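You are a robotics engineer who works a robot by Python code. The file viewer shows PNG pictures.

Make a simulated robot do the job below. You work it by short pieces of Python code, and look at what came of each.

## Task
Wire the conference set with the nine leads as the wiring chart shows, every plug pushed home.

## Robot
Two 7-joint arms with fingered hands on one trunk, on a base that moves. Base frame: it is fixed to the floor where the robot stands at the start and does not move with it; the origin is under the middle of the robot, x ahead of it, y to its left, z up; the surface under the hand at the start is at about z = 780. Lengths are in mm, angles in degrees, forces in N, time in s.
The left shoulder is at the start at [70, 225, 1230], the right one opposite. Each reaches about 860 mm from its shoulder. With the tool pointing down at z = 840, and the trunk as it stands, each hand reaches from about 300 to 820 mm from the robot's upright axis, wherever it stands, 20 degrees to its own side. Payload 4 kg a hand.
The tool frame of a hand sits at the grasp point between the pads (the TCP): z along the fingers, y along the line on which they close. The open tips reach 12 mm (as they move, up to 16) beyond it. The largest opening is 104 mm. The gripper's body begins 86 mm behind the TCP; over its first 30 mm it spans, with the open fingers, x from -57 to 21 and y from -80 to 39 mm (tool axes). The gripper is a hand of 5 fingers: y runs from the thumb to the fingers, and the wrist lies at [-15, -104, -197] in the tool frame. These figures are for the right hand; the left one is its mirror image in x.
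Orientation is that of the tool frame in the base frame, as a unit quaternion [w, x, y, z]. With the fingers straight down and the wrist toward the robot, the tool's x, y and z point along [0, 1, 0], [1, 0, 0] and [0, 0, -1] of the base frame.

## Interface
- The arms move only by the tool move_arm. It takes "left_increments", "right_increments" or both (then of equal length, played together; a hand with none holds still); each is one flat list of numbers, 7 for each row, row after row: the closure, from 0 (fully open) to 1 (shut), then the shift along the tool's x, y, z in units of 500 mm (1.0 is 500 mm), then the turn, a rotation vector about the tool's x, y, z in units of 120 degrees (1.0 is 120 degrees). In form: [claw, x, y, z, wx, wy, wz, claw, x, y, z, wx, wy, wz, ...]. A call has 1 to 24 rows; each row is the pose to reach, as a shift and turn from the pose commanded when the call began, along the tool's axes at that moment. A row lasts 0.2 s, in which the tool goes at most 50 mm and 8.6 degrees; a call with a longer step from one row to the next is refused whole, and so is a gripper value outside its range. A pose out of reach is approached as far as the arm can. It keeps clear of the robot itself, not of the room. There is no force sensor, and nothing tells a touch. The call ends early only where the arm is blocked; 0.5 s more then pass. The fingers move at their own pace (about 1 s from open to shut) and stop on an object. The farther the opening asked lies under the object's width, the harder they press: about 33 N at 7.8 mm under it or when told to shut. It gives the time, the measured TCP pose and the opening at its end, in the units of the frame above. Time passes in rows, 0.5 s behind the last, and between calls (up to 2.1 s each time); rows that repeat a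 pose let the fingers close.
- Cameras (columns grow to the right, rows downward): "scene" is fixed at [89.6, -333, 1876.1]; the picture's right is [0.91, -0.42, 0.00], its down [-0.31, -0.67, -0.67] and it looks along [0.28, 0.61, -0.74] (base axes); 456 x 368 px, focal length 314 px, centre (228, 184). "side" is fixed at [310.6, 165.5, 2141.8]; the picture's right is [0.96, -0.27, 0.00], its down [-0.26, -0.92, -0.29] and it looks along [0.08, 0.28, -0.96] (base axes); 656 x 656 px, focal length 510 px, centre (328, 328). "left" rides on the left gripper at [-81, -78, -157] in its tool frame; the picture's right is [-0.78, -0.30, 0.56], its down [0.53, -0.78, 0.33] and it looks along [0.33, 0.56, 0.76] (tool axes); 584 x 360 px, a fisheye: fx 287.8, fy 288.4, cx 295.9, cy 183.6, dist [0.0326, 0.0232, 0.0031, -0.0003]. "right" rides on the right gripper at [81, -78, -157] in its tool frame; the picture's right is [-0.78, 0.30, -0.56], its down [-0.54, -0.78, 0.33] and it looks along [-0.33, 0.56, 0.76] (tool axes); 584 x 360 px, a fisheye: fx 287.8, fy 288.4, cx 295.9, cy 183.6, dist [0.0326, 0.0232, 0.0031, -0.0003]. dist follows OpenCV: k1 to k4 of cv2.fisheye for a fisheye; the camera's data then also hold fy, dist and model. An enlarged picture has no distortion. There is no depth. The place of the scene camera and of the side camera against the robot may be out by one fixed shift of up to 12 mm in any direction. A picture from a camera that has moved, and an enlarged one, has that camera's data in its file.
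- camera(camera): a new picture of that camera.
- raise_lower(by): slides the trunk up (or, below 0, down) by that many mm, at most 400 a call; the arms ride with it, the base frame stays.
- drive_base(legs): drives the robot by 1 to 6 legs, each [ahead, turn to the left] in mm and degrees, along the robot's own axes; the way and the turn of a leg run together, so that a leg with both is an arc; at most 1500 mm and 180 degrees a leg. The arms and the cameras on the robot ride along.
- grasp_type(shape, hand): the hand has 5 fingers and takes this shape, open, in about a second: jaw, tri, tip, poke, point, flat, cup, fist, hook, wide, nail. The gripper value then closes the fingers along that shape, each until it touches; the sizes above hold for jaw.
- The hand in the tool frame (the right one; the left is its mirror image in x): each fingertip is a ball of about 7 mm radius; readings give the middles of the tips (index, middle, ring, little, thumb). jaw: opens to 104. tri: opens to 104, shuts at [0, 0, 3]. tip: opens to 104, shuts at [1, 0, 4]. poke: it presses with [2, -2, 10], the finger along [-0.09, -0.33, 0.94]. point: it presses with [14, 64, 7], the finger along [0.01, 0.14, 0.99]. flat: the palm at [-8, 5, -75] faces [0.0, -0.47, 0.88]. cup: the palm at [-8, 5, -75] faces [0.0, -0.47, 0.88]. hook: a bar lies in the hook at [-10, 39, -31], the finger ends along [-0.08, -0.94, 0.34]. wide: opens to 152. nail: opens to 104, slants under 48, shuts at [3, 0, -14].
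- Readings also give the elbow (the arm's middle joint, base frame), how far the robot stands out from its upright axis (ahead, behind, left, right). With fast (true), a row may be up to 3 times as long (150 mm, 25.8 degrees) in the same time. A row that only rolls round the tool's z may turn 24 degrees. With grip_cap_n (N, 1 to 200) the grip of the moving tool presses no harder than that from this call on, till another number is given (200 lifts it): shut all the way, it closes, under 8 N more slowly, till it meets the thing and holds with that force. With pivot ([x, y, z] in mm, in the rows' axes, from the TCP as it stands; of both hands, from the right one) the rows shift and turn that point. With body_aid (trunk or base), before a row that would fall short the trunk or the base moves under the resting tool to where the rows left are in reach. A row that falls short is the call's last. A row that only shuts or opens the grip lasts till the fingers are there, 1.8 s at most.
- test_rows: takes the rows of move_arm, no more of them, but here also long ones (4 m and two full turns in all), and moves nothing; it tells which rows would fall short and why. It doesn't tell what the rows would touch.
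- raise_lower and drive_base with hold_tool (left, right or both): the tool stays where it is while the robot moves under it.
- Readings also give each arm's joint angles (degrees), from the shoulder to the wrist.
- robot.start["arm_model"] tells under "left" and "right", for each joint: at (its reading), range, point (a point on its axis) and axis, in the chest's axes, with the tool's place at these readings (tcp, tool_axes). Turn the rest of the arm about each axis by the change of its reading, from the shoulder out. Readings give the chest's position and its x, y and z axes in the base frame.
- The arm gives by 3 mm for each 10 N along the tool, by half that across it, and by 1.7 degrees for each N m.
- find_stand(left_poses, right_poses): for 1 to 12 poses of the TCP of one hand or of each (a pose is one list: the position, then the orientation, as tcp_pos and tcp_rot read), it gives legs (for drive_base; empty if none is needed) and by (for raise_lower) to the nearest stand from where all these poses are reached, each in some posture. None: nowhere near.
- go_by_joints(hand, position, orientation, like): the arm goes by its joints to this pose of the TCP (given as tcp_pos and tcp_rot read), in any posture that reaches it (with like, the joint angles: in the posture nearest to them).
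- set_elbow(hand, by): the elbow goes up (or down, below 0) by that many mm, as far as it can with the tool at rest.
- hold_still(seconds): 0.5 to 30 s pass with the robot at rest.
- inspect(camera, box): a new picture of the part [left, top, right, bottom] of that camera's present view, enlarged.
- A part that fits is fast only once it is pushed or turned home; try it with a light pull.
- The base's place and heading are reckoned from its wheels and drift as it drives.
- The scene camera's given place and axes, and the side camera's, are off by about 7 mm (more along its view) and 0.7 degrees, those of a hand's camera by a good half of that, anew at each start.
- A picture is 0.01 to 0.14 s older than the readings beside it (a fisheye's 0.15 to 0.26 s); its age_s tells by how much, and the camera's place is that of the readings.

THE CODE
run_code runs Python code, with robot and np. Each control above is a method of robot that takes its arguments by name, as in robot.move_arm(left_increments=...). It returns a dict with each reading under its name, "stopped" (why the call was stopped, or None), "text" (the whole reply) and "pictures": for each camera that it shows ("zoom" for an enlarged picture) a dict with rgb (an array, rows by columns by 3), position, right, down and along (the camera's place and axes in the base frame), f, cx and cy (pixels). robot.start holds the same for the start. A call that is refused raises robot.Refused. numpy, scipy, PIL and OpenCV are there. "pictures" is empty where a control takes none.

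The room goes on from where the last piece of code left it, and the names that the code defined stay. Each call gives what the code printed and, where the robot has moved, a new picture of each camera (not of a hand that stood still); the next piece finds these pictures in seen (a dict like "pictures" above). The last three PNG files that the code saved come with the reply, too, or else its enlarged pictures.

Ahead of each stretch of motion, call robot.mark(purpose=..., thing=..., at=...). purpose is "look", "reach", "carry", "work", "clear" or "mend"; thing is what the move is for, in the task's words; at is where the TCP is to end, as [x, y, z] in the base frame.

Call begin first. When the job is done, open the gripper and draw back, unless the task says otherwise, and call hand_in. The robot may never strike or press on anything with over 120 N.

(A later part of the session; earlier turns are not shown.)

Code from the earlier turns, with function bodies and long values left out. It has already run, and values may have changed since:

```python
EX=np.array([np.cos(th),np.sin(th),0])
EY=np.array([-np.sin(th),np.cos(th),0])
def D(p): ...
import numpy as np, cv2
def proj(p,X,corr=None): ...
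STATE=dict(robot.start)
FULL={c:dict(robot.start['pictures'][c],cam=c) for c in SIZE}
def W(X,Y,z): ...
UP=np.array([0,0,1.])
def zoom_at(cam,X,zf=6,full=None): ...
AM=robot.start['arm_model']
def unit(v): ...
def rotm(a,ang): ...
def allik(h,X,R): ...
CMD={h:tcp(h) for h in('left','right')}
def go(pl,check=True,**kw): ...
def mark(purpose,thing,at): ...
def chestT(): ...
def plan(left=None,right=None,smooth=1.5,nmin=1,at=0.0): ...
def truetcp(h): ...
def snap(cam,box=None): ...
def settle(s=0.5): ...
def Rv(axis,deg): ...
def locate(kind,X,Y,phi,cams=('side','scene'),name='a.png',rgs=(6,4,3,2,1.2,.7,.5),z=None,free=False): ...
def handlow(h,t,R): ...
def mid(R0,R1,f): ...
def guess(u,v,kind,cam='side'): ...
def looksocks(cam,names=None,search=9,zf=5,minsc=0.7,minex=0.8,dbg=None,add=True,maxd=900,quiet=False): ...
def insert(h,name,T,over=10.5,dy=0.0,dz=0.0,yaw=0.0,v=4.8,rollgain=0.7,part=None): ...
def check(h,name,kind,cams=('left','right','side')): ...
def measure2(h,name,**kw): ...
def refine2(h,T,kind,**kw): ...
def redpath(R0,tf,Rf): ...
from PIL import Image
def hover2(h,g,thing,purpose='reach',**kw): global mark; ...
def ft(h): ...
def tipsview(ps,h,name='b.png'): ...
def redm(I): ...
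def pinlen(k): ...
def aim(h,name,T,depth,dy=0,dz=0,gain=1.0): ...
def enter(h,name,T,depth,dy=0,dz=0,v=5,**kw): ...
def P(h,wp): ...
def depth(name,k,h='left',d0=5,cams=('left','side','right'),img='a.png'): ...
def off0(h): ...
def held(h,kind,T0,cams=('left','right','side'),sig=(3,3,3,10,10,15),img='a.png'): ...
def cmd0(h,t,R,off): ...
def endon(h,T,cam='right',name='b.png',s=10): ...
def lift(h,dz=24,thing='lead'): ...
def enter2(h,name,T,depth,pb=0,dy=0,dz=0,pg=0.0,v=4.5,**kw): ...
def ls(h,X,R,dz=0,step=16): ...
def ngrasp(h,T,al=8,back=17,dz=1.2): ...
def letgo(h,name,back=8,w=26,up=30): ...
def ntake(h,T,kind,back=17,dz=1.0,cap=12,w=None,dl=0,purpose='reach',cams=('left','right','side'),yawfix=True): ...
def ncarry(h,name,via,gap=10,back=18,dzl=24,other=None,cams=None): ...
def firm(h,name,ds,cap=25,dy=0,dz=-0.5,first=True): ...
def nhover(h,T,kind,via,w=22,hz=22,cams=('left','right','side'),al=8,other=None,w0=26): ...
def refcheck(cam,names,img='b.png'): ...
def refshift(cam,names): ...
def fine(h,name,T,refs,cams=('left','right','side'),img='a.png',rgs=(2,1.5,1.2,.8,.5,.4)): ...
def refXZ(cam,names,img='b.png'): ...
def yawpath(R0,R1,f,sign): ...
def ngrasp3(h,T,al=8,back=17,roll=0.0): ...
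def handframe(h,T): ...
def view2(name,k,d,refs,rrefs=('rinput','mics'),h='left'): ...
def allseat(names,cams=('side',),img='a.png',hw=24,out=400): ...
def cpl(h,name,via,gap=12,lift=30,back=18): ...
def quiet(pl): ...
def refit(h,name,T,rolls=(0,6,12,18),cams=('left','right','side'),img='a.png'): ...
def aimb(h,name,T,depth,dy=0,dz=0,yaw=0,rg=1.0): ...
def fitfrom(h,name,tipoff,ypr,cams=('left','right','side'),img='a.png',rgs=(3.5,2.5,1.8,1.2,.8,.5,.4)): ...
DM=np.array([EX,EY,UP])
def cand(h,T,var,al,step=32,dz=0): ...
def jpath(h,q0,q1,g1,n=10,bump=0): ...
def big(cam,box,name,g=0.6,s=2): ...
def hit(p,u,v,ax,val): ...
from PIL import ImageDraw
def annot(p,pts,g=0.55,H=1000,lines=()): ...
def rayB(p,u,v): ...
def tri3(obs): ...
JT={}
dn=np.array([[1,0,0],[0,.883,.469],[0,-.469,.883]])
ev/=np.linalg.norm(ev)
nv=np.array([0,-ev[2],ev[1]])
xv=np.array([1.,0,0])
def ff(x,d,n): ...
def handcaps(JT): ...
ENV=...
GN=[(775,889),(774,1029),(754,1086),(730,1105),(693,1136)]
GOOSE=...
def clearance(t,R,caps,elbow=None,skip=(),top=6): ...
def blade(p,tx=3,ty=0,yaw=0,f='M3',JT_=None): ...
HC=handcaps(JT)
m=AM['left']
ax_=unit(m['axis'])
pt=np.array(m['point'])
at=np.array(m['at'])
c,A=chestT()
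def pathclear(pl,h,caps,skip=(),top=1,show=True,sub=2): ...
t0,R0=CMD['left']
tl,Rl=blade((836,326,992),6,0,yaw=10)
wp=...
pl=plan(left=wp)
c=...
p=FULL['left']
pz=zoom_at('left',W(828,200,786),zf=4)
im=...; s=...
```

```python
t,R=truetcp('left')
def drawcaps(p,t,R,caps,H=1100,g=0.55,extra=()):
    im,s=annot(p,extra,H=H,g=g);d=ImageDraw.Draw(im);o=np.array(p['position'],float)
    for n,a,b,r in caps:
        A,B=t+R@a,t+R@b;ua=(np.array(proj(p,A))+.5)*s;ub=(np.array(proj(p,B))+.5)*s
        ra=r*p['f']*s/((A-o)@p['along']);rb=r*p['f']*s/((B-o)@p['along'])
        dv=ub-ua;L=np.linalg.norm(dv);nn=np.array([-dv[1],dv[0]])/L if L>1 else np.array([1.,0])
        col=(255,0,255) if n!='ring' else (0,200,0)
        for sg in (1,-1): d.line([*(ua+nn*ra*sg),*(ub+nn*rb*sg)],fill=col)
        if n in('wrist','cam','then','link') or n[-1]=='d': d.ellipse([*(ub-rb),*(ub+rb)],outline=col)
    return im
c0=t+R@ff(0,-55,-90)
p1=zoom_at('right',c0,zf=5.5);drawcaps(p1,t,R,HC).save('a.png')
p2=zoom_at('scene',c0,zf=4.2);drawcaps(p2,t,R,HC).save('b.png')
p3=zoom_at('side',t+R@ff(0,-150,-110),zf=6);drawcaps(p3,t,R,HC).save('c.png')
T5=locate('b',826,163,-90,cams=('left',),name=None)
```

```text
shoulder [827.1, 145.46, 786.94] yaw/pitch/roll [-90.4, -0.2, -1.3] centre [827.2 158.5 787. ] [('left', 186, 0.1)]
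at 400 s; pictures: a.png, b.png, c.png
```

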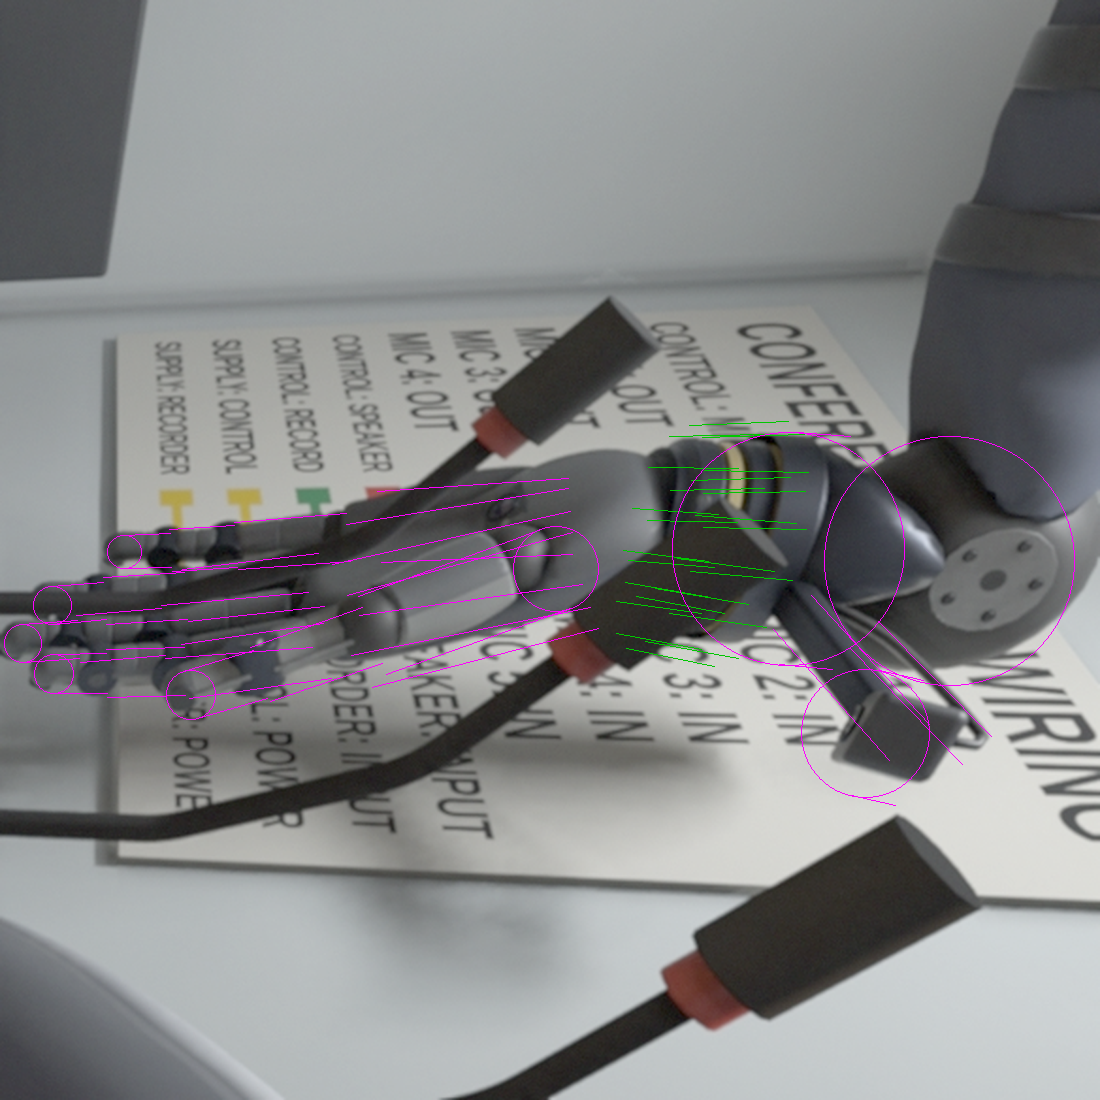

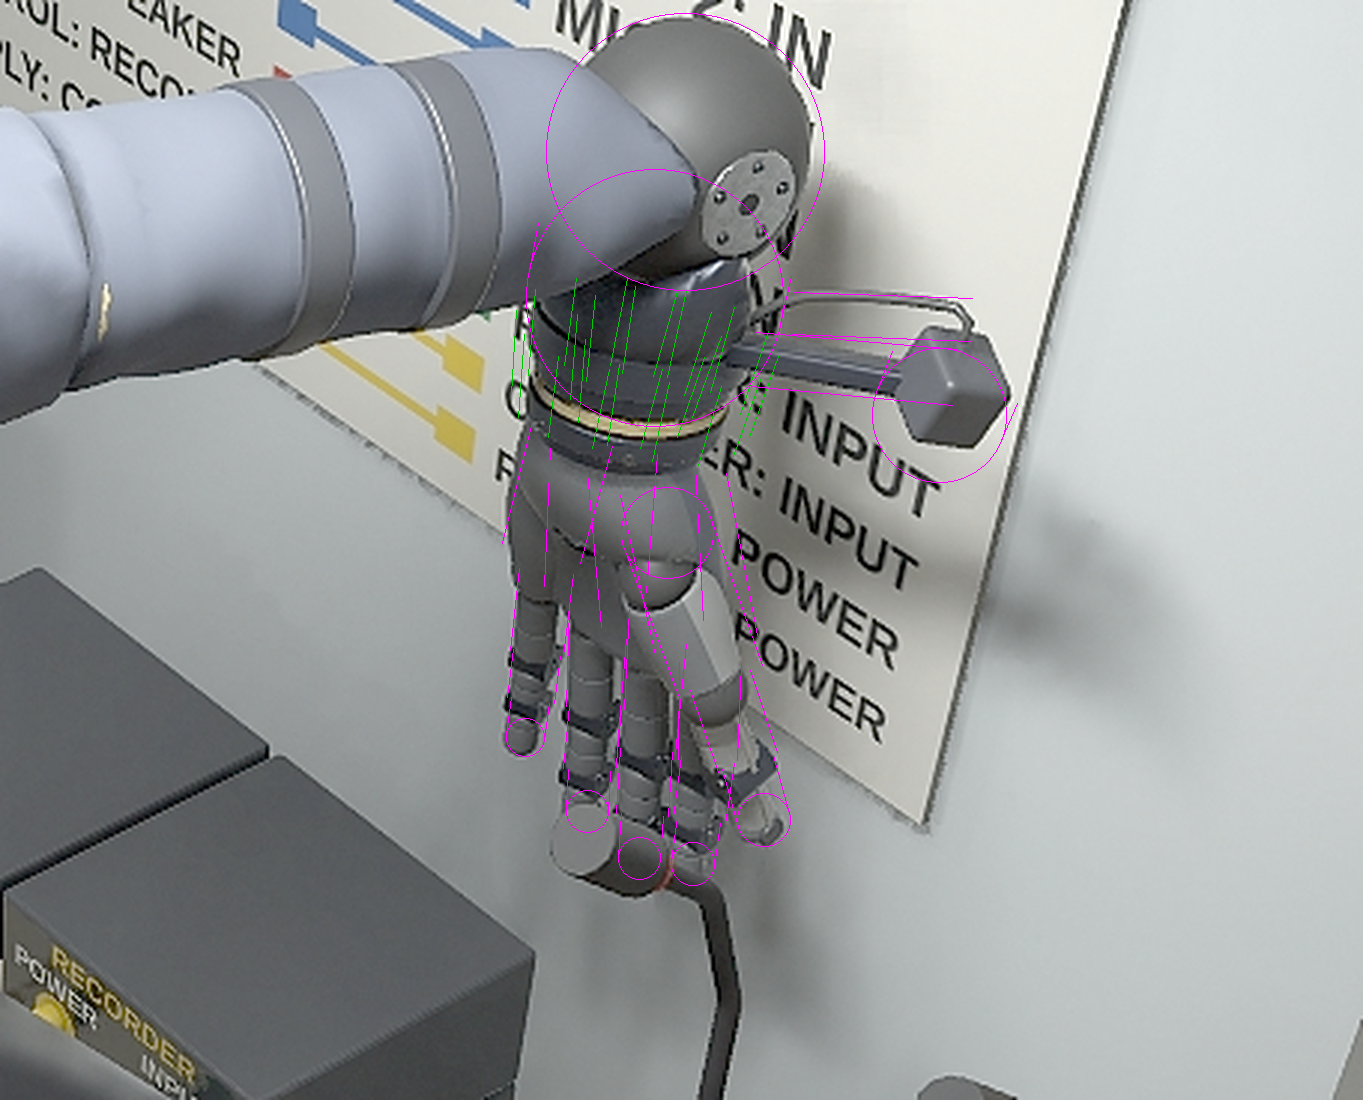

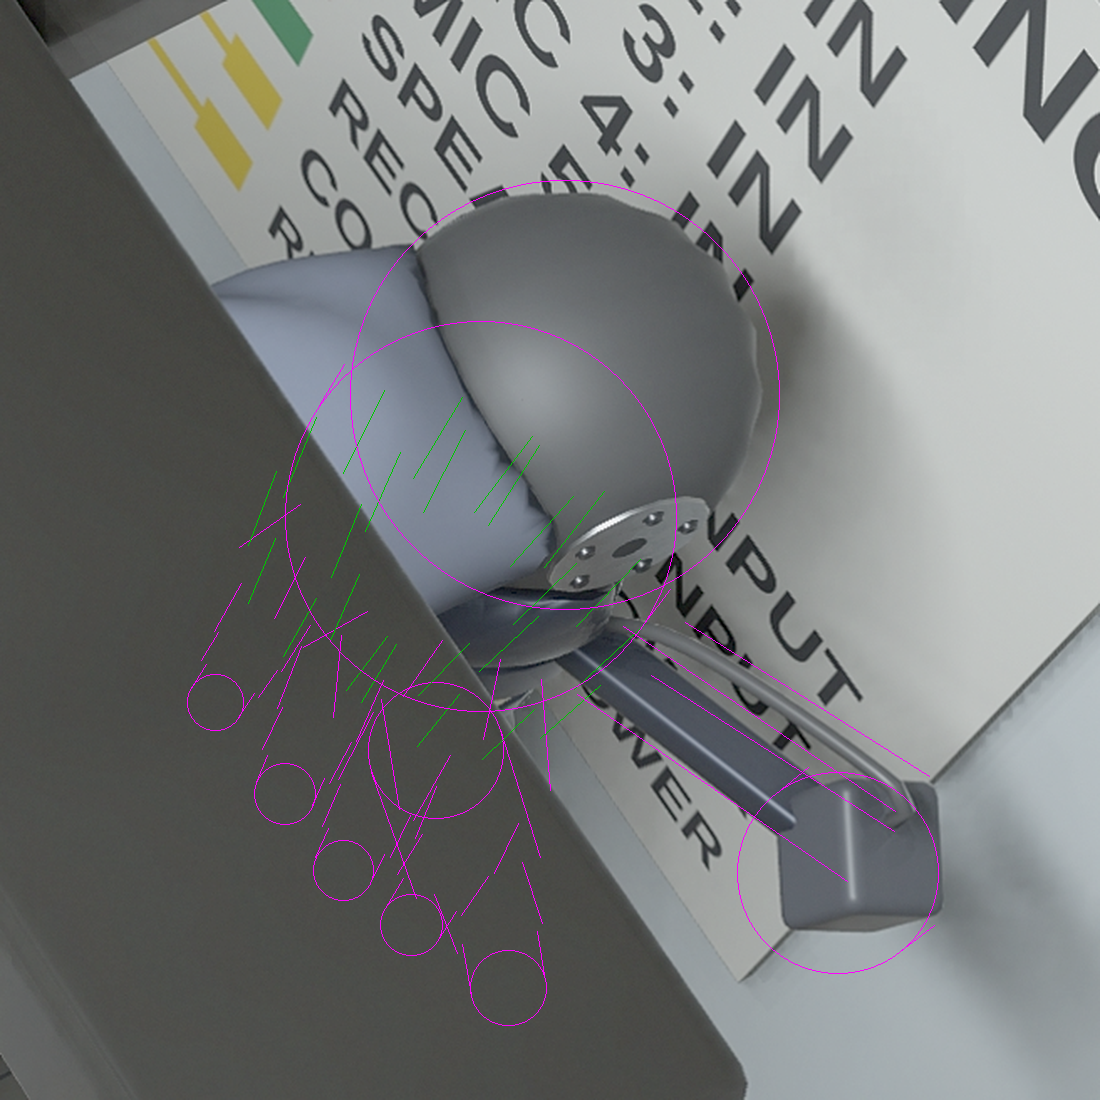

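```python
def ob(p,u,v,H=1100):
    s=H/p['rgb'].shape[0];return (p,(u+.5)/s-.5,(v+.5)/s-.5)
X,e=tri3([ob(p2,665,578),ob(p1,532,557)]);print('cmc',dn@(R.T@(X-t)),e);cmc=R.T@(X-t)
X,e=tri3([ob(p2,720,700),ob(p1,372,622)]);print('mcp',dn@(R.T@(X-t)),e)
X,e=tri3([ob(p2,923,824),ob(p1,118,857),ob(p3,742,978)]);print('chart corner',D(X),e)
print(hit(pz,(917+.5)/s if 0 else 917*pz['rgb'].shape[0]/1200,58*pz['rgb'].shape[0]/1200,2,852))
print([hit(pz,u*pz['rgb'].shape[0]/1200,v*pz['rgb'].shape[0]/1200,2,z).round(1) for u,v,z in [(1037,380,852),(1075,372,880),(690,684,825),(200,943,825),(450,524,780.5)]])
# the palm's heel seen from the hand's own camera
im=drawcaps(zoom_at('left',t+R@ff(-10,-50,-80),zf=2.2),t,R,[c for c in HC if c[0] not in('cam','brk','wire','wrist','link','ring')]);im.save('a.png')
```

```text
cmc [-11.2 -73.6 -67.2] 0.38757233952523285
mcp [-29.  -27.6 -65.7] 0.8242667551299653
chart corner [ 880.6  250.6 1034.2] 0.6484200310283872
[884.  112.2 852. ]
[array([830.2, 112.1, 852. ]), array([827. , 115.9, 880. ]), array([812.7, 175.3, 825. ]), array([812.3, 281.1, 825. ]), array([866.4, 200.4, 780.5])]
at 400 s; pictures: a.png
```

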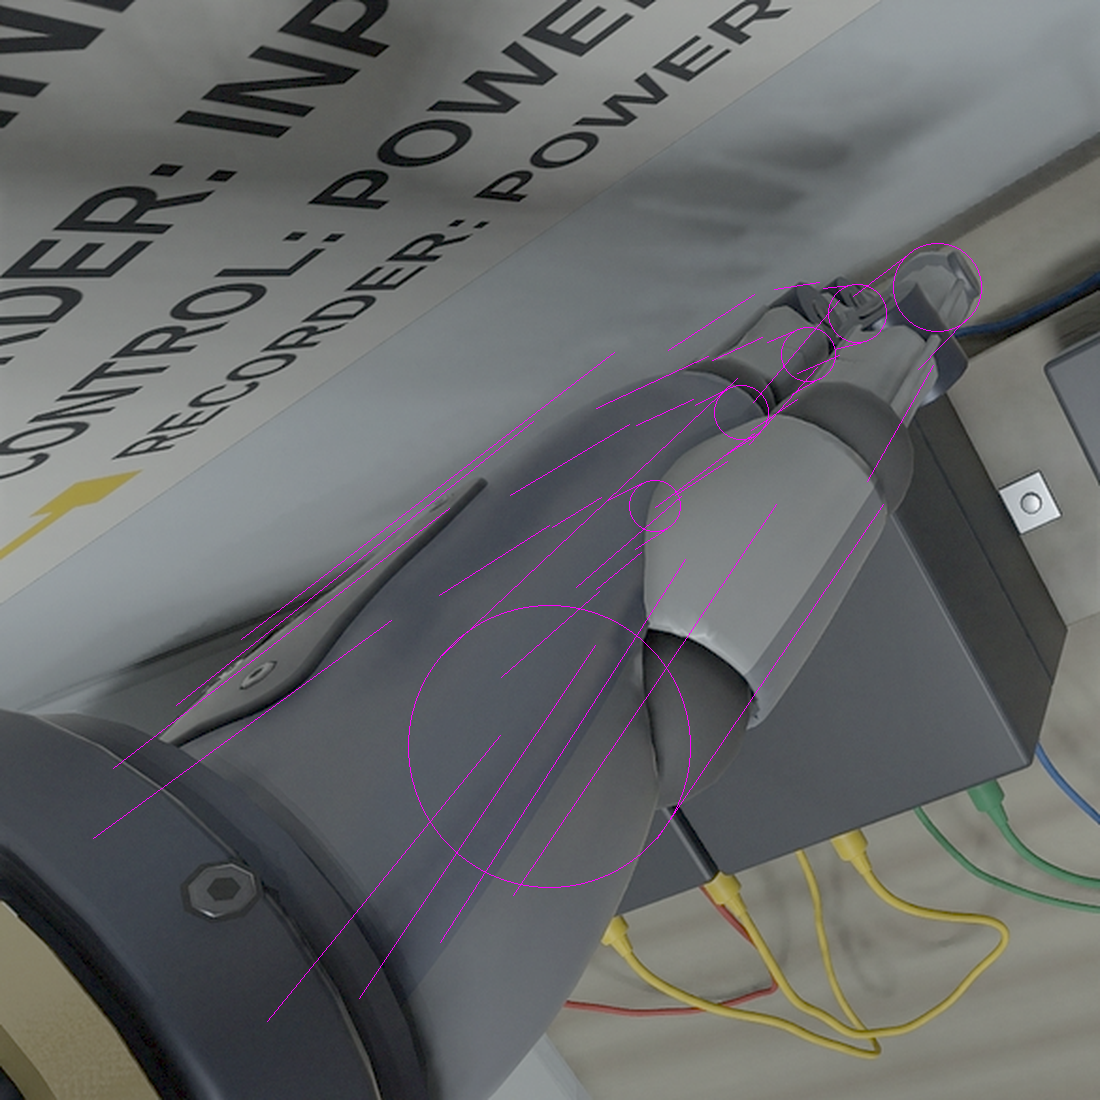

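```python
ENV['wall']=([885,70,0],[999,2e3,3e3]);ENV['chart']=([880,250,1034],[999,700,1500]);ENV['desk']=([-1e3,-1e3,0],[866.5,2e3,780.5])
ENV['riser']=([666,-390,0],[813,830,825]);ENV['mic1']=([678,174,0],[799,286,887]);ENV['mic2']=([678,34,0],[799,146,887]);ENV['stack']=([678,342,0],[807,620,948]);ENV['sill']=([825,-900,852],[900,115,881])
LEN={'I':(44.7,26,18),'M':(47.6,28.7,19.3),'R':(44.2,27.7,18.2),'L':(36.3,22,16.3)}
def fingerik(n,tip,k=0.67):
    M=JT[n+'0'];L=LEN[n];v=np.array(tip,float)-M;d=np.linalg.norm(v)
    best=min(np.radians(np.arange(0,115,.25)),key=lambda a:abs(np.hypot(L[0]+L[1]*np.cos(a)+L[2]*np.cos(a*(1+k)),L[1]*np.sin(a)+L[2]*np.sin(a*(1+k)))-d))
    a=best;P2=np.cumsum([[L[0],0],[L[1]*np.cos(a),L[1]*np.sin(a)],[L[2]*np.cos(a*(1+k)),L[2]*np.sin(a*(1+k))]],0)
    th=np.arctan2(P2[2,1],P2[2,0]);u=v/d;w=np.cross(xv,u);w/=np.linalg.norm(w)
    f=lambda q:M+u*(q[0]*np.cos(th)+q[1]*np.sin(th))+w*(-q[0]*np.sin(th)+q[1]*np.cos(th))
    return f(P2[0]),f(P2[1])
def shapeJ(tips,T1,T2):
    Jn=dict(JT)
    for n,tp in zip('IMRL',tips): Jn[n+'3']=np.array(tp,float);Jn[n+'1'],Jn[n+'2']=fingerik(n,tp)
    Jn['T3']=np.array(tips[4],float);Jn['T1']=np.array(T1,float);Jn['T2']=np.array(T2,float);return Jn
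JT['T0']=cmc;JT['T1']=ff(-28,-27.5,-67)
def handcaps(JT):
    C=[]
    for n in 'IMRL':
        k=0.9 if n=='L' else 1
        C+=[(n+'p',JT[n+'0'],JT[n+'1'],9.5*k),(n+'m',JT[n+'1'],JT[n+'2'],8.5*k),(n+'d',JT[n+'2'],JT[n+'3'],7.2*k)]
    for n,x in zip('IMRL',(2,12,24,34)):
        a=dn@JT[n+'0'];C.append(('pal'+n,ff(a[0],a[1]-10,a[2]+1),ff(x,-88,-88),16 if n!='L' else 12))
    C+=[('heel',ff(2,-82,-78),ff(32,-80,-78),15),('Td',JT['T2'],JT['T3'],8.2),('Tp',JT['T1'],JT['T2'],10),('then',JT['T1'],JT['T0'],13)]
    Wt=np.array([15,-104,-197.]);ax=np.array([0,.6,.8]);o=np.array([0,-.8,.6])
    for a in np.radians(np.arange(0,360,30)):
        rr=28*(xv*np.cos(a)+o*np.sin(a));C.append(('ring',Wt+ax*55+rr,Wt+ax*82+rr*0.85,8))
    C+=[('wrist',Wt,Wt,38.5),('link',Wt+ax*30,Wt+ax*45,36),('cam',JT['cam']+[0,-3,-5],JT['cam']+[1,3,5],18),('brk',JT['cam'],Wt+ax*50+[-34,0,0],8),('wire',JT['cam']+[0,-10,-14],Wt+ax*32+[-45,0,0],6)]
    return C
HC=handcaps(JT)
MIR=np.diag([-1.,1,1])
tr,Rr=truetcp('right');tipsR=np.array(STATE['right_fingertips'])@MIR
Jn=shapeJ(tipsR,(-14,-40,-46),(-6,-36,-15));HT=handcaps(Jn)
for k in Jn: print(k,Jn[k].round(),end='; ')
c0=tr+Rr@np.array([0,0,-45.])
q1=zoom_at('right',c0,zf=2.3);q2=zoom_at('side',c0,zf=6);q3=zoom_at('scene',c0,zf=6)
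fc=[c for c in HT if c[0] not in('cam','brk','wire','wrist','link','ring','heel') and c[0][:3]!='pal']
for q,n in zip((q1,q2,q3),'abc'): drawcaps(q,tr,Rr@MIR,fc).save(n+'.png')
```

```text
I0 [-11.  29. -82.]; I1 [ -5.  35. -38.]; I2 [ -2.  30. -12.]; M0 [ 11.  33. -81.]; M1 [ 10.  35. -33.]; M2 [ 10.   6. -32.]; R0 [ 32.  29. -82.]; R1 [ 28.  28. -38.]; R2 [ 24.   1. -39.]; L0 [ 50.  19. -84.]; L1 [ 42.  22. -49.]; L2 [ 35.   1. -48.]; T1 [-14. -40. -46.]; T2 [ -6. -36. -15.]; ring [  19.  -57. -144.]; cam [ -83.  -86. -173.]; I3 [ 0. 23.  4.]; M3 [ 10.  -4. -48.]; R3 [ 24.  -7. -56.]; L3 [ 36.  -8. -61.]; T3 [ -1. -24.   2.]; T0 [-11. -33. -94.];
at 400 s; pictures: a.png, b.png, c.png
```

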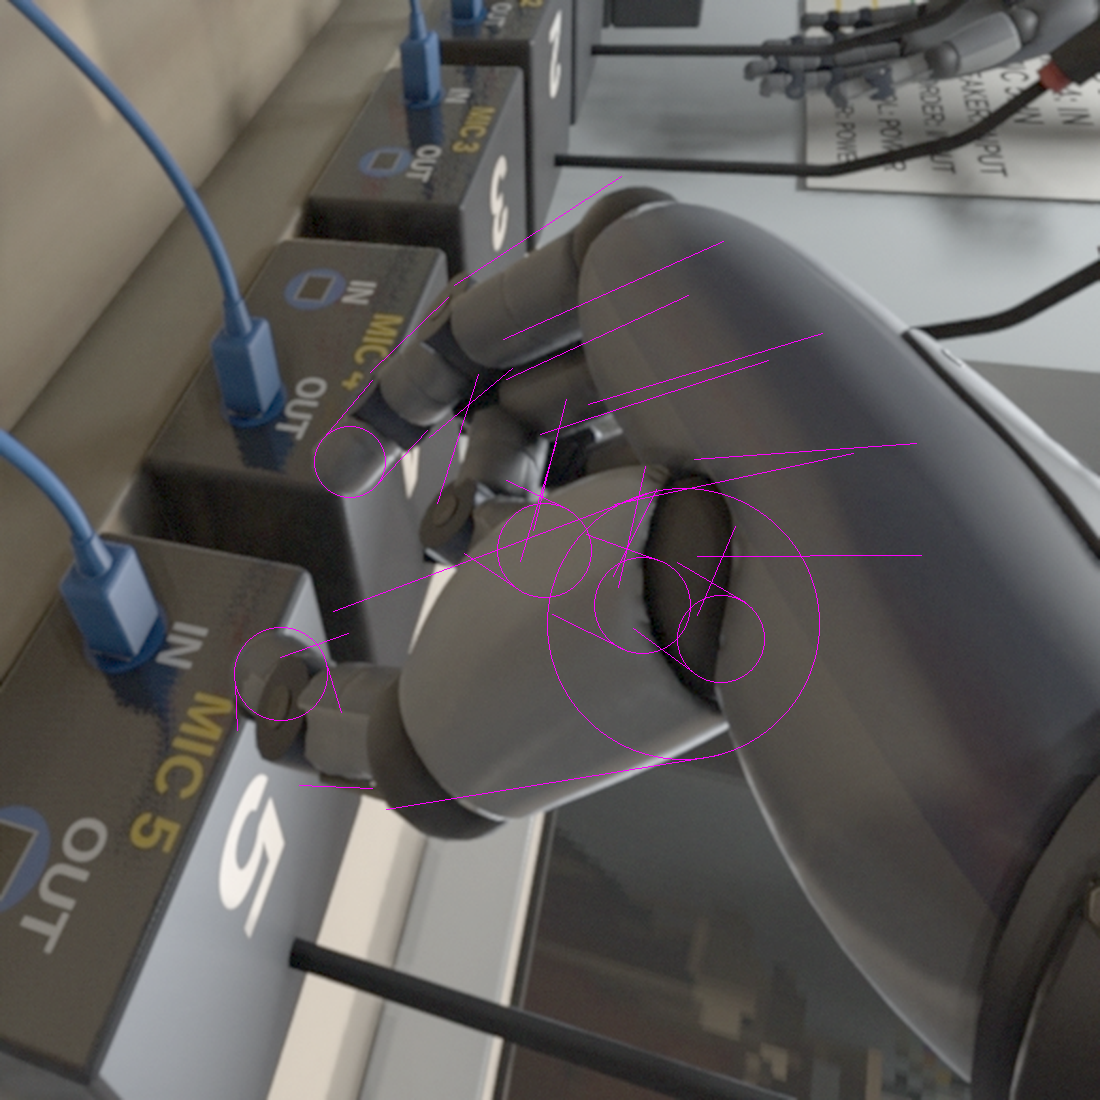

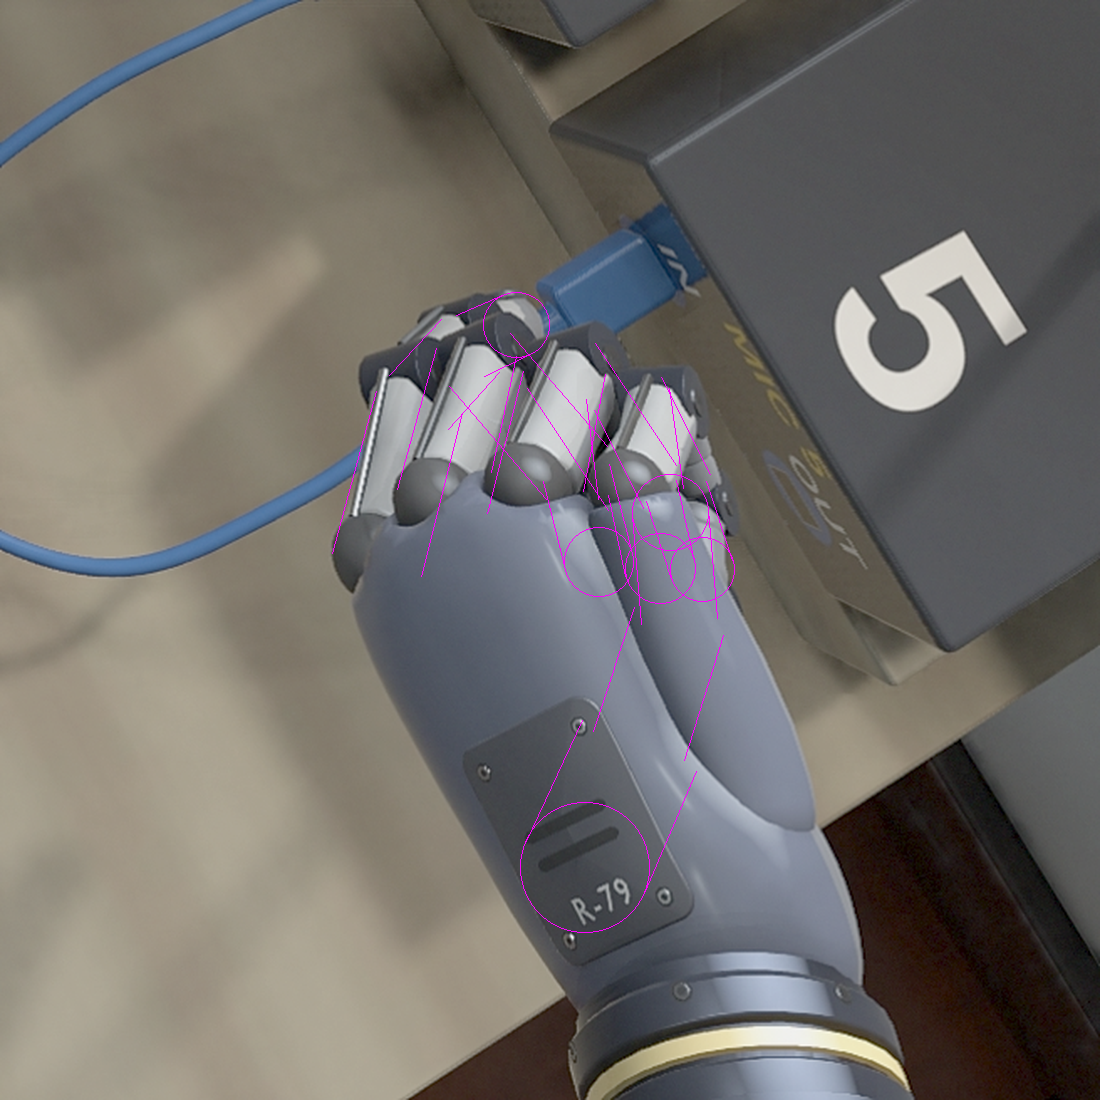

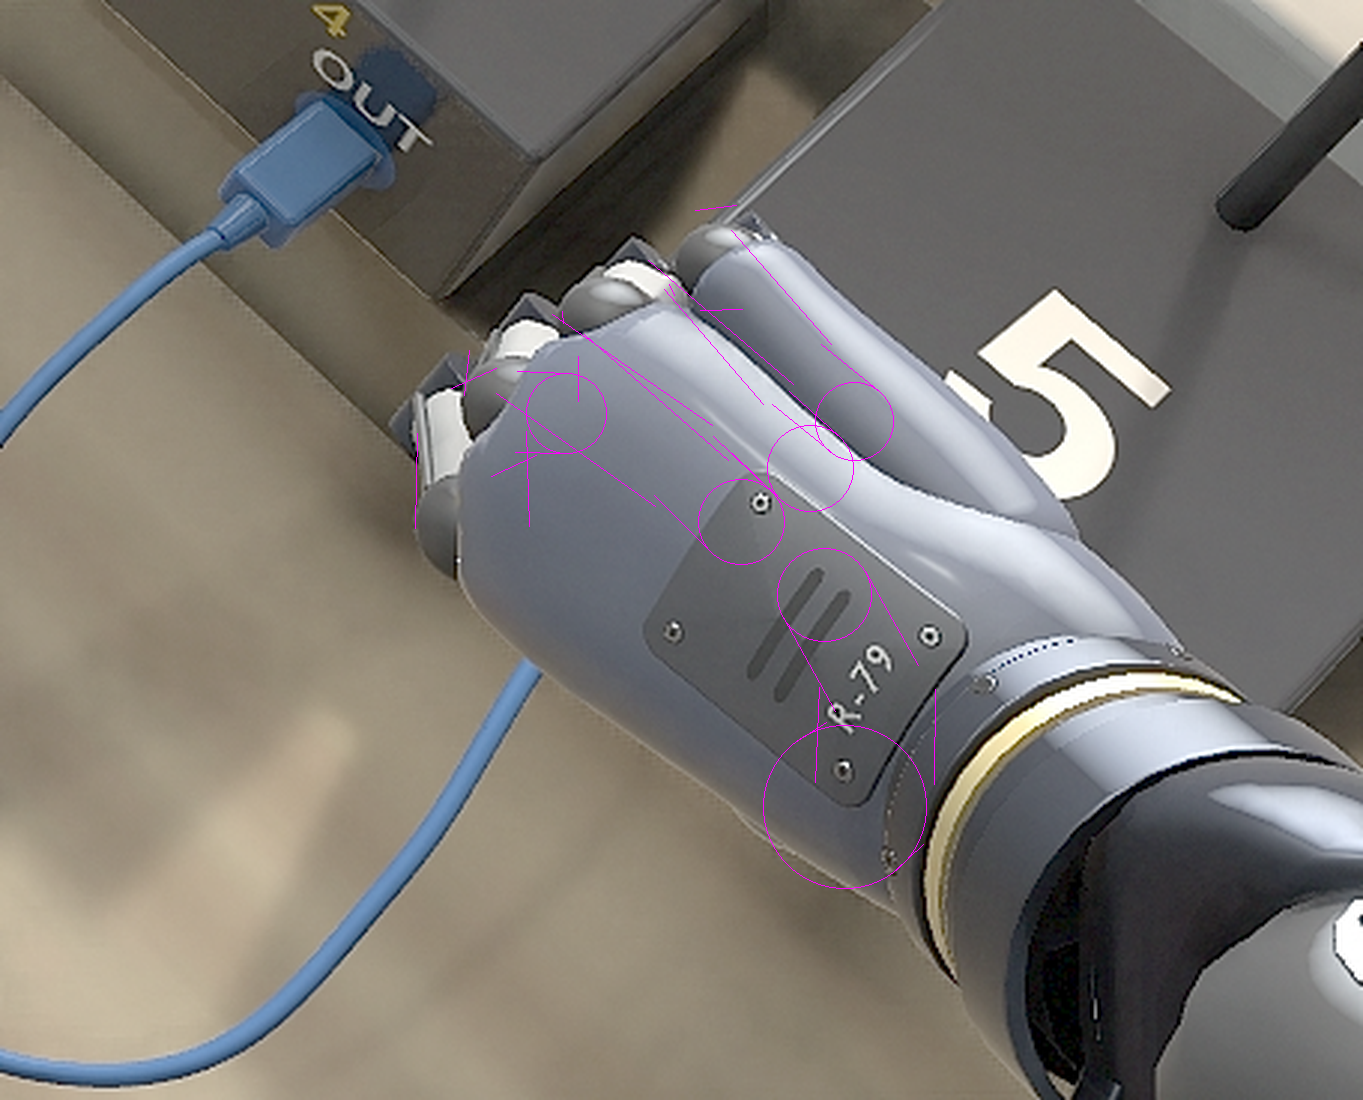

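```python
def onray(p,u,v,C,L,H=1100,far=True):
    _,uu,vv=ob(p,u,v,H);o,d=rayB(p,uu,vv);d=d/np.linalg.norm(d);o=MIR@Rr.T@(o-tr);d=MIR@Rr.T@d
    b=(C-o)@d;h2=L*L-np.sum((C-o)**2)+b*b;return o+d*(b+(1 if far else -1)*np.sqrt(max(h2,0)))
T1=onray(q1,432,765,cmc,49.5);T2=onray(q1,296,722,tipsR[4],23,far=False);print(T1,T2,np.linalg.norm(T1-T2))
def tipJ(w):
    e=(w-35.9)/2*0.9;tp=tipsR.copy();tp[0,1]+=e;tp[4,1]-=e
    return shapeJ(tp,T1+[0,-e*.35,0],T2+[0,-e*.75,0])
from scipy.optimize import minimize
def pinchpose(p,yaw,tx,ty):
    R0=np.array([EY,EX,-UP]).T;R=Rv(EY,-tx)@Rv(EX,-ty)@Rv(UP,yaw)@R0
    return W(*p)-R@np.array([0,0,3.3]),R
HP=handcaps(tipJ(22));HPs=[c for c in HP if c[0]!='ring']+[c for c in HP if c[0]=='ring'][::2]
SK=[('desk','Id'),('desk','Td')]
def sc(p,yaw,tx,ty): return clearance(*pinchpose(p,yaw,tx,ty),HPs,skip=SK,top=1)[0][0]
for Y in (158,312):
  for yaw in (-90,-60,-45,-30,-15,0,15,30,45,60,90):
    best=None
    for X0 in (835,848):
        r=minimize(lambda v:-sc((np.clip(v[0],825,855),Y,788.5),yaw,v[1],v[2]),[X0,0,0],method='Nelder-Mead',options=dict(initial_simplex=np.array([[X0,0,0],[X0+5,0,0],[X0,6,0],[X0,0,12]]),maxfev=90))
        if best is None or r.fun<best.fun: best=r
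    v=best.x;print(Y,yaw,np.round(v),clearance(*pinchpose((np.clip(v[0],825,855),Y,788.5),yaw,v[1],v[2]),HPs,skip=SK,top=3))
```

```text
[ -0.8 -41.9 -46.3] [ -5.5 -36.1 -16.3] 30.855781762136946
158 -90 [836.   8.  11.] [(0.1, 'mic1', 'palI'), (0.1, 'wall', 'palL'), (0.6, 'mic2', 'palI')]
158 -60 [839.   5.   8.] [(-7.8, 'mic1', 'then'), (-7.8, 'wall', 'Lp'), (-7.5, 'riser', 'Tp')]
158 -45 [843.   4.  13.] [(-10.3, 'wall', 'Lp'), (-10.2, 'riser', 'Tp'), (-9.6, 'goose', 'ring')]
158 -30 [849.   4.  -9.] [(-9.1, 'riser', 'Tp'), (-9.1, 'wall', 'Rp'), (-5.8, 'sill', 'palI')]
158 -15 [850.   2.  -6.] [(-9.7, 'riser', 'Tp'), (-9.7, 'wall', 'Mp'), (-0.0, 'mic2', 'then')]
158 0 [851.   1.  -5.] [(-9.2, 'riser', 'Tp'), (-9.2, 'wall', 'Mp'), (-5.3, 'goose', 'brk')]
158 15 [853.   2.  -8.] [(-6.8, 'riser', 'Tp'), (-6.8, 'wall', 'Mp'), (-4.7, 'goose', 'brk')]
158 30 [849.   0.   2.] [(-3.7, 'mic1', 'heel'), (-3.7, 'riser', 'Tp'), (-3.7, 'wall', 'Ip')]
158 45 [841.  -5.  10.] [(-0.8, 'riser', 'Tp'), (-0.8, 'wall', 'palI'), (-0.7, 'mic1', 'heel')]
158 60 [848.   1.  17.] [(-7.7, 'mic1', 'palL'), (-7.7, 'wall', 'cam'), (0.2, 'riser', 'Lm')]
158 90 [838.   0.  -4.] [(-11.7, 'sill', 'then'), (-11.7, 'wall', 'cam'), (-10.9, 'mic1', 'Lp')]
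312 -90 [845.  16. -26.] [(-0.3, 'mic1', 'palI'), (-0.3, 'wall', 'palL'), (2.1, 'desk', 'Im')]
312 -60 [844.  10. -23.] [(-6.2, 'stack', 'ring'), (-6.2, 'wall', 'Lp'), (-5.9, 'riser', 'Tp')]
312 -45 [845.   5. -30.] [(-9.0, 'riser', 'Tp'), (-9.0, 'wall', 'Lp'), (-7.3, 'mic1', 'then')]
312 -30 [848.   4. -30.] [(-8.9, 'riser', 'Tp'), (-8.9, 'wall', 'Rp'), (-3.7, 'mic1', 'then')]
312 -15 [849.   0. -13.] [(-9.4, 'wall', 'Mp'), (-9.2, 'riser', 'Tp'), (-0.8, 'stack', 'link')]
312 0 [851.   2. -13.] [(-9.2, 'wall', 'Mp'), (-9.1, 'riser', 'Tp'), (-5.2, 'goose', 'brk')]
312 15 [851.  -0.  -2.] [(-6.3, 'riser', 'Tp'), (-6.3, 'wall', 'Mp'), (-5.2, 'goose', 'wire')]
312 30 [853.   3.  -4.] [(-3.6, 'riser', 'Tp'), (-3.6, 'wall', 'Ip'), (-1.8, 'stack', 'palL')]
312 45 [837. -10.   8.] [(-4.5, 'stack', 'palL'), (-4.5, 'wall', 'palI'), (-1.1, 'riser', 'Tp')]
312 60 [855.   2.  10.] [(-10.5, 'stack', 'palL'), (-10.3, 'wall', 'cam'), (-6.3, 'goose', 'wrist')]
312 90 [825.   9.  -9.] [(-16.4, 'goose', 'link'), (-16.3, 'mic1', 'heel'), (-16.3, 'wall', 'cam')]
at 400 s; pictures: none, as the robot has not moved
```

```python
SK2=[('riser','Id'),('riser','Td')]
HP=handcaps(tipJ(24));HPs=[c for c in HP if c[0]!='ring']+[c for c in HP if c[0]=='ring'][::2]
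def sc2(p,yaw,tx,ty): return clearance(*pinchpose(p,yaw,tx,ty),HPs,skip=SK2,top=1)[0][0]
for X in (806,790,700,675):
  for yaw in (-90,-45,-30,-15,0,15,30,90):
    best=None
    for s0 in ([312,0,0],[305,-15,-10] if X>750 else [312,25,0]):
        s0=np.array(s0,float)
        r=minimize(lambda v:-sc2((X,np.clip(v[0],295,330),832.5),yaw,v[1],v[2]),s0,method='Nelder-Mead',options=dict(initial_simplex=np.vstack([s0,s0+np.diag([6,10,10])]),maxfev=80))
        if best is None or r.fun<best.fun: best=r
    v=best.x;print(X,yaw,np.round(v),clearance(*pinchpose((X,np.clip(v[0],295,330),832.5),yaw,v[1],v[2]),HPs,skip=SK2,top=3))
```

```text
806 -90 [295.  -7.  -3.] [(-3.3, 'mic1', 'Ip'), (-3.1, 'chart', 'wrist'), (-2.8, 'stack', 'then')]
806 -45 [298.  -5. -14.] [(10.9, 'riser', 'Im'), (11.1, 'stack', 'heel'), (11.2, 'mic1', 'Md')]
806 -30 [311. -11. -20.] [(11.7, 'mic1', 'then'), (11.7, 'riser', 'Im'), (11.7, 'stack', 'heel')]
806 -15 [320. -13. -21.] [(9.1, 'mic1', 'then'), (9.1, 'stack', 'heel'), (11.5, 'goose', 'brk')]
806 0 [322. -12. -19.] [(2.7, 'mic1', 'then'), (2.8, 'goose', 'brk'), (2.9, 'stack', 'Ld')]
806 15 [328. -26. -13.] [(5.8, 'stack', 'heel'), (5.8, 'wall', 'Mp'), (6.0, 'goose', 'wrist')]
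806 30 [317. -29.   2.] [(0.7, 'mic1', 'then'), (0.7, 'stack', 'heel'), (0.7, 'wall', 'palI')]
806 90 [299.   6. -22.] [(-15.6, 'mic1', 'Rd'), (-15.4, 'goose', 'palR'), (-7.0, 'wall', 'cam')]
790 -90 [299. -17.   5.] [(-14.5, 'mic1', 'Id'), (-14.0, 'stack', 'then'), (-12.4, 'wall', 'wrist')]
790 -45 [318. -14. -21.] [(2.6, 'riser', 'Im'), (2.6, 'stack', 'then'), (3.0, 'mic1', 'Im')]
790 -30 [314.  -6. -19.] [(6.8, 'mic1', 'Im'), (6.9, 'riser', 'Im'), (7.2, 'stack', 'heel')]
790 -15 [308. -15. -14.] [(6.2, 'mic1', 'then'), (6.2, 'riser', 'Im'), (6.2, 'stack', 'palL')]
790 0 [310. -18. -12.] [(0.5, 'mic1', 'then'), (0.5, 'stack', 'Lm'), (0.9, 'goose', 'brk')]
790 15 [316. -35.  -7.] [(0.5, 'riser', 'Im'), (0.6, 'stack', 'Rm'), (1.8, 'mic1', 'then')]
790 30 [309. -14.  -8.] [(-14.3, 'mic1', 'then'), (-14.3, 'stack', 'palL'), (-14.1, 'goose', 'wrist')]
790 90 [304.  -4. -12.] [(-18.1, 'mic1', 'then'), (-18.1, 'wall', 'cam'), (-11.0, 'goose', 'ring')]
700 -90 [316.  32.  -1.] [(-15.3, 'stack', 'Tp'), (-15.2, 'mic1', 'Mp'), (10.9, 'riser', 'Im')]
700 -45 [316.  34.  -4.] [(-9.6, 'mic1', 'Ip'), (-9.6, 'stack', 'palL'), (0.2, 'riser', 'Tp')]
700 -30 [319.  40.  -9.] [(-6.4, 'stack', 'Lm'), (-6.3, 'mic1', 'Ip'), (-5.1, 'riser', 'Tp')]
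700 -15 [317.  34. -14.] [(-5.0, 'mic1', 'Ip'), (-5.0, 'stack', 'Lp'), (-3.2, 'riser', 'Tp')]
700 0 [317.  29. -21.] [(-3.9, 'mic1', 'Ip'), (-3.9, 'stack', 'Lp'), (-3.4, 'riser', 'Tp')]
700 15 [311.  20. -21.] [(-1.9, 'stack', 'Lp'), (-1.8, 'mic1', 'Ip'), (0.2, 'riser', 'Tp')]
700 30 [324.   8. -34.] [(-1.4, 'mic1', 'Tp'), (-1.4, 'riser', 'Tp'), (-0.8, 'stack', 'Lp')]
700 90 [315.  66.   5.] [(-10.9, 'stack', 'Im'), (-10.8, 'mic1', 'Tp'), (1.9, 'riser', 'Mp')]
675 -90 [314.  48.  -2.] [(2.5, 'stack', 'Td'), (2.6, 'mic1', 'Id'), (7.8, 'riser', 'Im')]
675 -45 [321.  49.  -2.] [(7.0, 'mic1', 'Im'), (7.1, 'stack', 'Td'), (13.8, 'riser', 'Tp')]
675 -30 [326.  55. -16.] [(8.8, 'mic1', 'Im'), (8.8, 'stack', 'Td'), (16.6, 'riser', 'Tp')]
675 -15 [322.  60. -15.] [(12.9, 'mic1', 'Im'), (13.0, 'stack', 'Td'), (14.1, 'riser', 'Tp')]
675 0 [315.  56.  -8.] [(14.6, 'riser', 'Tp'), (14.8, 'mic1', 'Im'), (14.9, 'stack', 'Rp')]
675 15 [308.  49.  -7.] [(13.7, 'mic1', 'Ip'), (13.7, 'stack', 'Mp'), (13.8, 'riser', 'Tp')]
675 30 [306.  34. -13.] [(10.2, 'mic1', 'Td'), (10.2, 'stack', 'Mp'), (10.3, 'riser', 'Tp')]
675 90 [313.  82.   9.] [(2.6, 'mic1', 'Td'), (2.6, 'stack', 'Id'), (3.0, 'riser', 'Im')]
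at 400 s; pictures: none, as the robot has not moved
```

```python
JT['I3'],JT['M3'],JT['R3'],JT['L3'],JT['T3']=[np.array(x) for x in STATE['left_fingertips']];HC=handcaps(JT)
WT=np.array([15,-104,-197.])
def elb(t,R,dz,psi=90):
    c,A=chestT();c=c+UP*dz;Q,ps,el,L=allik('left',A.T@(t-c),A.T@R)
    k=[i for i in range(len(Q)) if Q[i][5]<0 and Q[i][1]<100]
    if not k: return None,None,L
    i=min(k,key=lambda i:abs(ps[i]-psi));return D(c+A@el[i]),Q[i],L
SKF=[('desk','Rd'),('desk','Md')]
for p,tx,ty,yw in [((848,318,810),5,3,8),((848,240,800),4.5,17,8),((847,154,788.5),4,32,8),((831,154,788.5),1.5,32,8),((831,230,806),1.5,19,8),((831,300,824),1.5,6,8),((814,312,835),-2,2,8),((814,312,835),-2,-4,0),((810,308,835),-4,-6,0)]:
    t_,R_=blade(p,tx,ty,yaw=yw,f='R3');e,q,L=elb(t_,R_,-180)
    print(p,'wrist',D(t_+R_@WT).round(),'L',round(L),None if q is None else q.astype(int),clearance(t_,R_,HC,elbow=e,skip=SKF,top=5))
    print('    tips',[D(t_+R_@JT[n+'3']).round(1).tolist() for n in 'IML'])
```

```text
(848, 318, 810) wrist [ 828.  315. 1075.] L 620 [ 83  43 -85  36  92 -93  13] [(6.4, 'stack', 'palL'), (12.0, 'chart', 'fore'), (17.0, 'wall', 'fore'), (19.1, 'riser', 'Ld'), (23.0, 'mic1', 'then')]
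    tips [[852.4, 274.9, 815.0], [852.6, 296.2, 801.7], [837.5, 341.5, 832.5]]
(848, 240, 800) wrist [ 831.  301. 1059.] L 622 [ 81  41 -84  35 105 -91  11] [(9.1, 'chart', 'fore'), (14.1, 'wall', 'fore'), (18.2, 'riser', 'Lm'), (19.5, 'goose', 'then'), (19.9, 'mic1', 'palL')]
    tips [[851.7, 199.3, 815.2], [852.1, 216.8, 797.2], [838.2, 268.4, 816.2]]
(847, 154, 788.5) wrist [ 834.  280. 1023.] L 625 [ 78  37 -83  32 119 -88   7] [(-6.5, 'sill', 'Td'), (7.5, 'chart', 'fore'), (9.2, 'goose', 'fore'), (9.9, 'desk', 'Ld'), (11.1, 'wall', 'fore')]
    tips [[850.1, 118.6, 813.7], [850.6, 130.8, 791.7], [837.9, 185.8, 796.9]]
(831, 154, 788.5) wrist [ 828.  280. 1023.] L 620 [ 77  40 -83  37 119 -89  10] [(-6.5, 'sill', 'Td'), (1.9, 'riser', 'Lm'), (3.4, 'goose', 'ring'), (5.1, 'mic1', 'palL'), (10.3, 'desk', 'Ld')]
    tips [[835.2, 118.6, 813.5], [834.8, 130.8, 791.6], [822.3, 185.8, 797.3]]
(831, 230, 806) wrist [ 828.  300. 1063.] L 618 [ 82  42 -84  38 108 -94  13] [(2.6, 'riser', 'Ld'), (9.9, 'goose', 'then'), (12.0, 'mic1', 'palL'), (12.5, 'chart', 'fore'), (17.5, 'wall', 'fore')]
    tips [[835.4, 189.9, 822.4], [834.9, 206.7, 803.8], [822.1, 259.0, 821.7]]
(831, 300, 824) wrist [ 827.  311. 1090.] L 618 [ 85  43 -85  38  96 -98  15] [(5.3, 'stack', 'palL'), (10.8, 'riser', 'Rd'), (12.7, 'chart', 'fore'), (17.7, 'wall', 'fore'), (21.2, 'mic1', 'Tp')]
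    tips [[835.7, 257.2, 831.0], [835.0, 277.8, 816.6], [821.9, 324.7, 845.8]]
(814, 312, 835) wrist [ 827.  304. 1101.] L 615 [  86   44  -86   40   93 -102   17] [(-2.6, 'riser', 'Md'), (-2.4, 'stack', 'palL'), (9.0, 'mic1', 'Td'), (13.5, 'chart', 'fore'), (18.5, 'wall', 'fore')]
    tips [[819.0, 268.9, 838.7], [817.5, 290.4, 825.8], [806.3, 335.1, 859.0]]
(814, 312, 835) wrist [ 824.  276. 1099.] L 608 [  86   43  -86   44   86 -104   13] [(-5.8, 'riser', 'Md'), (-1.2, 'mic1', 'Td'), (2.5, 'stack', 'Ld'), (7.1, 'goose', 'fore'), (16.0, 'chart', 'fore')]
    tips [[812.8, 268.4, 834.4], [814.4, 291.1, 823.7], [809.6, 333.4, 861.2]]
(810, 308, 835) wrist [ 829.  263. 1097.] L 611 [  86   41  -86   42   85 -106   14] [(-9.2, 'riser', 'Md'), (-4.3, 'goose', 'fore'), (-4.0, 'mic1', 'Td'), (7.0, 'stack', 'Ld'), (10.9, 'chart', 'fore')]
    tips [[808.6, 264.5, 832.9], [810.0, 287.5, 823.0], [806.6, 328.5, 862.1]]
at 400 s; pictures: none, as the robot has not moved
```

```python
for p,tx,ty,yw in [((848,312,810),5,3,4),((848,240,800),4.5,14,0),((847,156,789),4,26,-3),((835.5,156,788),1.5,26,-3),((831,156,788),0.5,26,-3),((831,156,788),0.5,27,0),((831,190,791),0.5,21,-2),((831,240,805),0.5,13,0),((831,300,821),0.5,4,0),((824,310,827),-1.5,1,0),((818,313,833),-3,0,0)]:
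    t_,R_=blade(p,tx,ty,yaw=yw,f='M3');e,q,L=elb(t_,R_,-190)
    print(p,'wrist',D(t_+R_@WT).round(),'L',round(L),None if q is None else q.astype(int),clearance(t_,R_,HC,elbow=e,skip=SKF,top=5))
    print('    tips',[D(t_+R_@JT[n+'3']).round(1).tolist() for n in 'IRLT'])
```

```text
(848, 312, 810) wrist [ 824.  331. 1084.] L 619 [ 85  45 -85  37  91 -95   8] [(2.2, 'stack', 'palR'), (16.3, 'chart', 'fore'), (21.3, 'mic1', 'Tp'), (21.3, 'wall', 'fore'), (21.5, 'riser', 'Ld')]
    tips [[846.3, 290.7, 823.2], [844.9, 334.0, 818.4], [836.0, 358.0, 841.0], [836.2, 263.9, 867.5]]
(848, 240, 800) wrist [ 827.  311. 1065.] L 618 [ 83  43 -85  37 101 -93   4] [(12.9, 'chart', 'fore'), (16.9, 'mic1', 'Tp'), (17.9, 'wall', 'fore'), (19.7, 'goose', 'then'), (20.6, 'riser', 'Ld')]
    tips [[844.6, 221.7, 816.9], [846.8, 263.3, 804.2], [840.1, 291.8, 821.9], [832.6, 204.5, 865.2]]
(847, 156, 789) wrist [ 830.  281. 1034.] L 619 [ 80  40 -84  37 111 -89   1] [(8.4, 'mic1', 'then'), (9.9, 'chart', 'fore'), (11.0, 'goose', 'ring'), (12.4, 'sill', 'Td'), (12.8, 'desk', 'Ld')]
    tips [[842.4, 141.8, 809.2], [847.3, 179.7, 788.3], [842.4, 211.5, 799.8], [829.1, 135.6, 859.8]]
(835.5, 156, 788) wrist [ 829.  281. 1034.] L 618 [ 80  40 -83  38 112 -91   2] [(4.9, 'mic1', 'then'), (7.7, 'goose', 'ring'), (10.0, 'mic2', 'Tp'), (10.7, 'chart', 'fore'), (10.7, 'riser', 'Lm')]
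    tips [[831.8, 141.8, 808.4], [835.8, 179.7, 787.3], [831.4, 211.5, 798.9], [820.7, 135.6, 859.6]]
(831, 156, 788) wrist [ 829.  281. 1034.] L 618 [ 80  40 -83  38 112 -92   3] [(4.3, 'mic1', 'then'), (6.5, 'goose', 'ring'), (6.9, 'riser', 'Lm'), (7.6, 'mic2', 'Tp'), (10.9, 'chart', 'fore')]
    tips [[827.6, 141.8, 808.4], [831.3, 179.7, 787.3], [827.1, 211.5, 799.0], [817.5, 135.6, 859.8]]
(831, 156, 788) wrist [ 829.  285. 1032.] L 618 [ 79  40 -83  37 113 -92   5] [(4.6, 'riser', 'Lm'), (5.2, 'mic1', 'then'), (7.5, 'goose', 'ring'), (10.0, 'mic2', 'Tp'), (11.2, 'chart', 'fore')]
    tips [[828.8, 142.0, 808.8], [830.2, 179.7, 786.9], [824.8, 211.5, 798.1], [820.1, 136.3, 860.4]]
(831, 190, 791) wrist [ 829.  293. 1047.] L 618 [ 81  41 -84  38 107 -94   4] [(3.8, 'mic1', 'Tp'), (4.7, 'goose', 'then'), (6.3, 'riser', 'Lm'), (11.1, 'chart', 'fore'), (16.1, 'wall', 'fore')]
    tips [[828.0, 174.0, 810.1], [830.9, 213.7, 792.4], [826.3, 244.3, 806.8], [818.4, 163.2, 860.8]]
(831, 240, 805) wrist [ 829.  306. 1072.] L 618 [ 84  43 -85  37 101 -97   6] [(5.6, 'riser', 'Ld'), (9.9, 'mic1', 'Tp'), (11.3, 'chart', 'fore'), (11.9, 'goose', 'then'), (16.3, 'wall', 'fore')]
    tips [[828.8, 221.4, 821.8], [830.1, 263.2, 809.7], [824.7, 291.4, 828.3], [820.1, 203.3, 870.5]]
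(831, 300, 821) wrist [ 829.  323. 1096.] L 621 [  87   43  -86   35   92 -101    4] [(-0.1, 'stack', 'palL'), (10.4, 'riser', 'Rd'), (11.4, 'chart', 'fore'), (12.7, 'mic1', 'Td'), (16.4, 'wall', 'fore')]
    tips [[828.8, 279.0, 834.6], [830.1, 322.2, 829.2], [824.6, 347.1, 852.0], [820.2, 253.5, 880.0]]
(824, 310, 827) wrist [ 831.  319. 1102.] L 623 [  88   42  -87   34   90 -103    4] [(-1.9, 'stack', 'palL'), (4.0, 'riser', 'Md'), (8.0, 'mic1', 'Td'), (8.8, 'chart', 'fore'), (13.8, 'wall', 'fore')]
    tips [[822.3, 288.3, 839.6], [823.4, 331.8, 836.4], [818.7, 355.4, 860.6], [815.2, 260.5, 883.8]]
(818, 313, 833) wrist [ 832.  317. 1108.] L 623 [  89   42  -87   34   89 -106    4] [(-3.7, 'stack', 'palL'), (2.2, 'riser', 'Md'), (3.6, 'mic1', 'Td'), (7.6, 'chart', 'fore'), (12.6, 'wall', 'fore')]
    tips [[816.6, 291.1, 845.2], [817.7, 334.6, 842.8], [813.7, 357.8, 867.5], [810.6, 262.5, 889.1]]
at 400 s; pictures: none, as the robot has not moved
```

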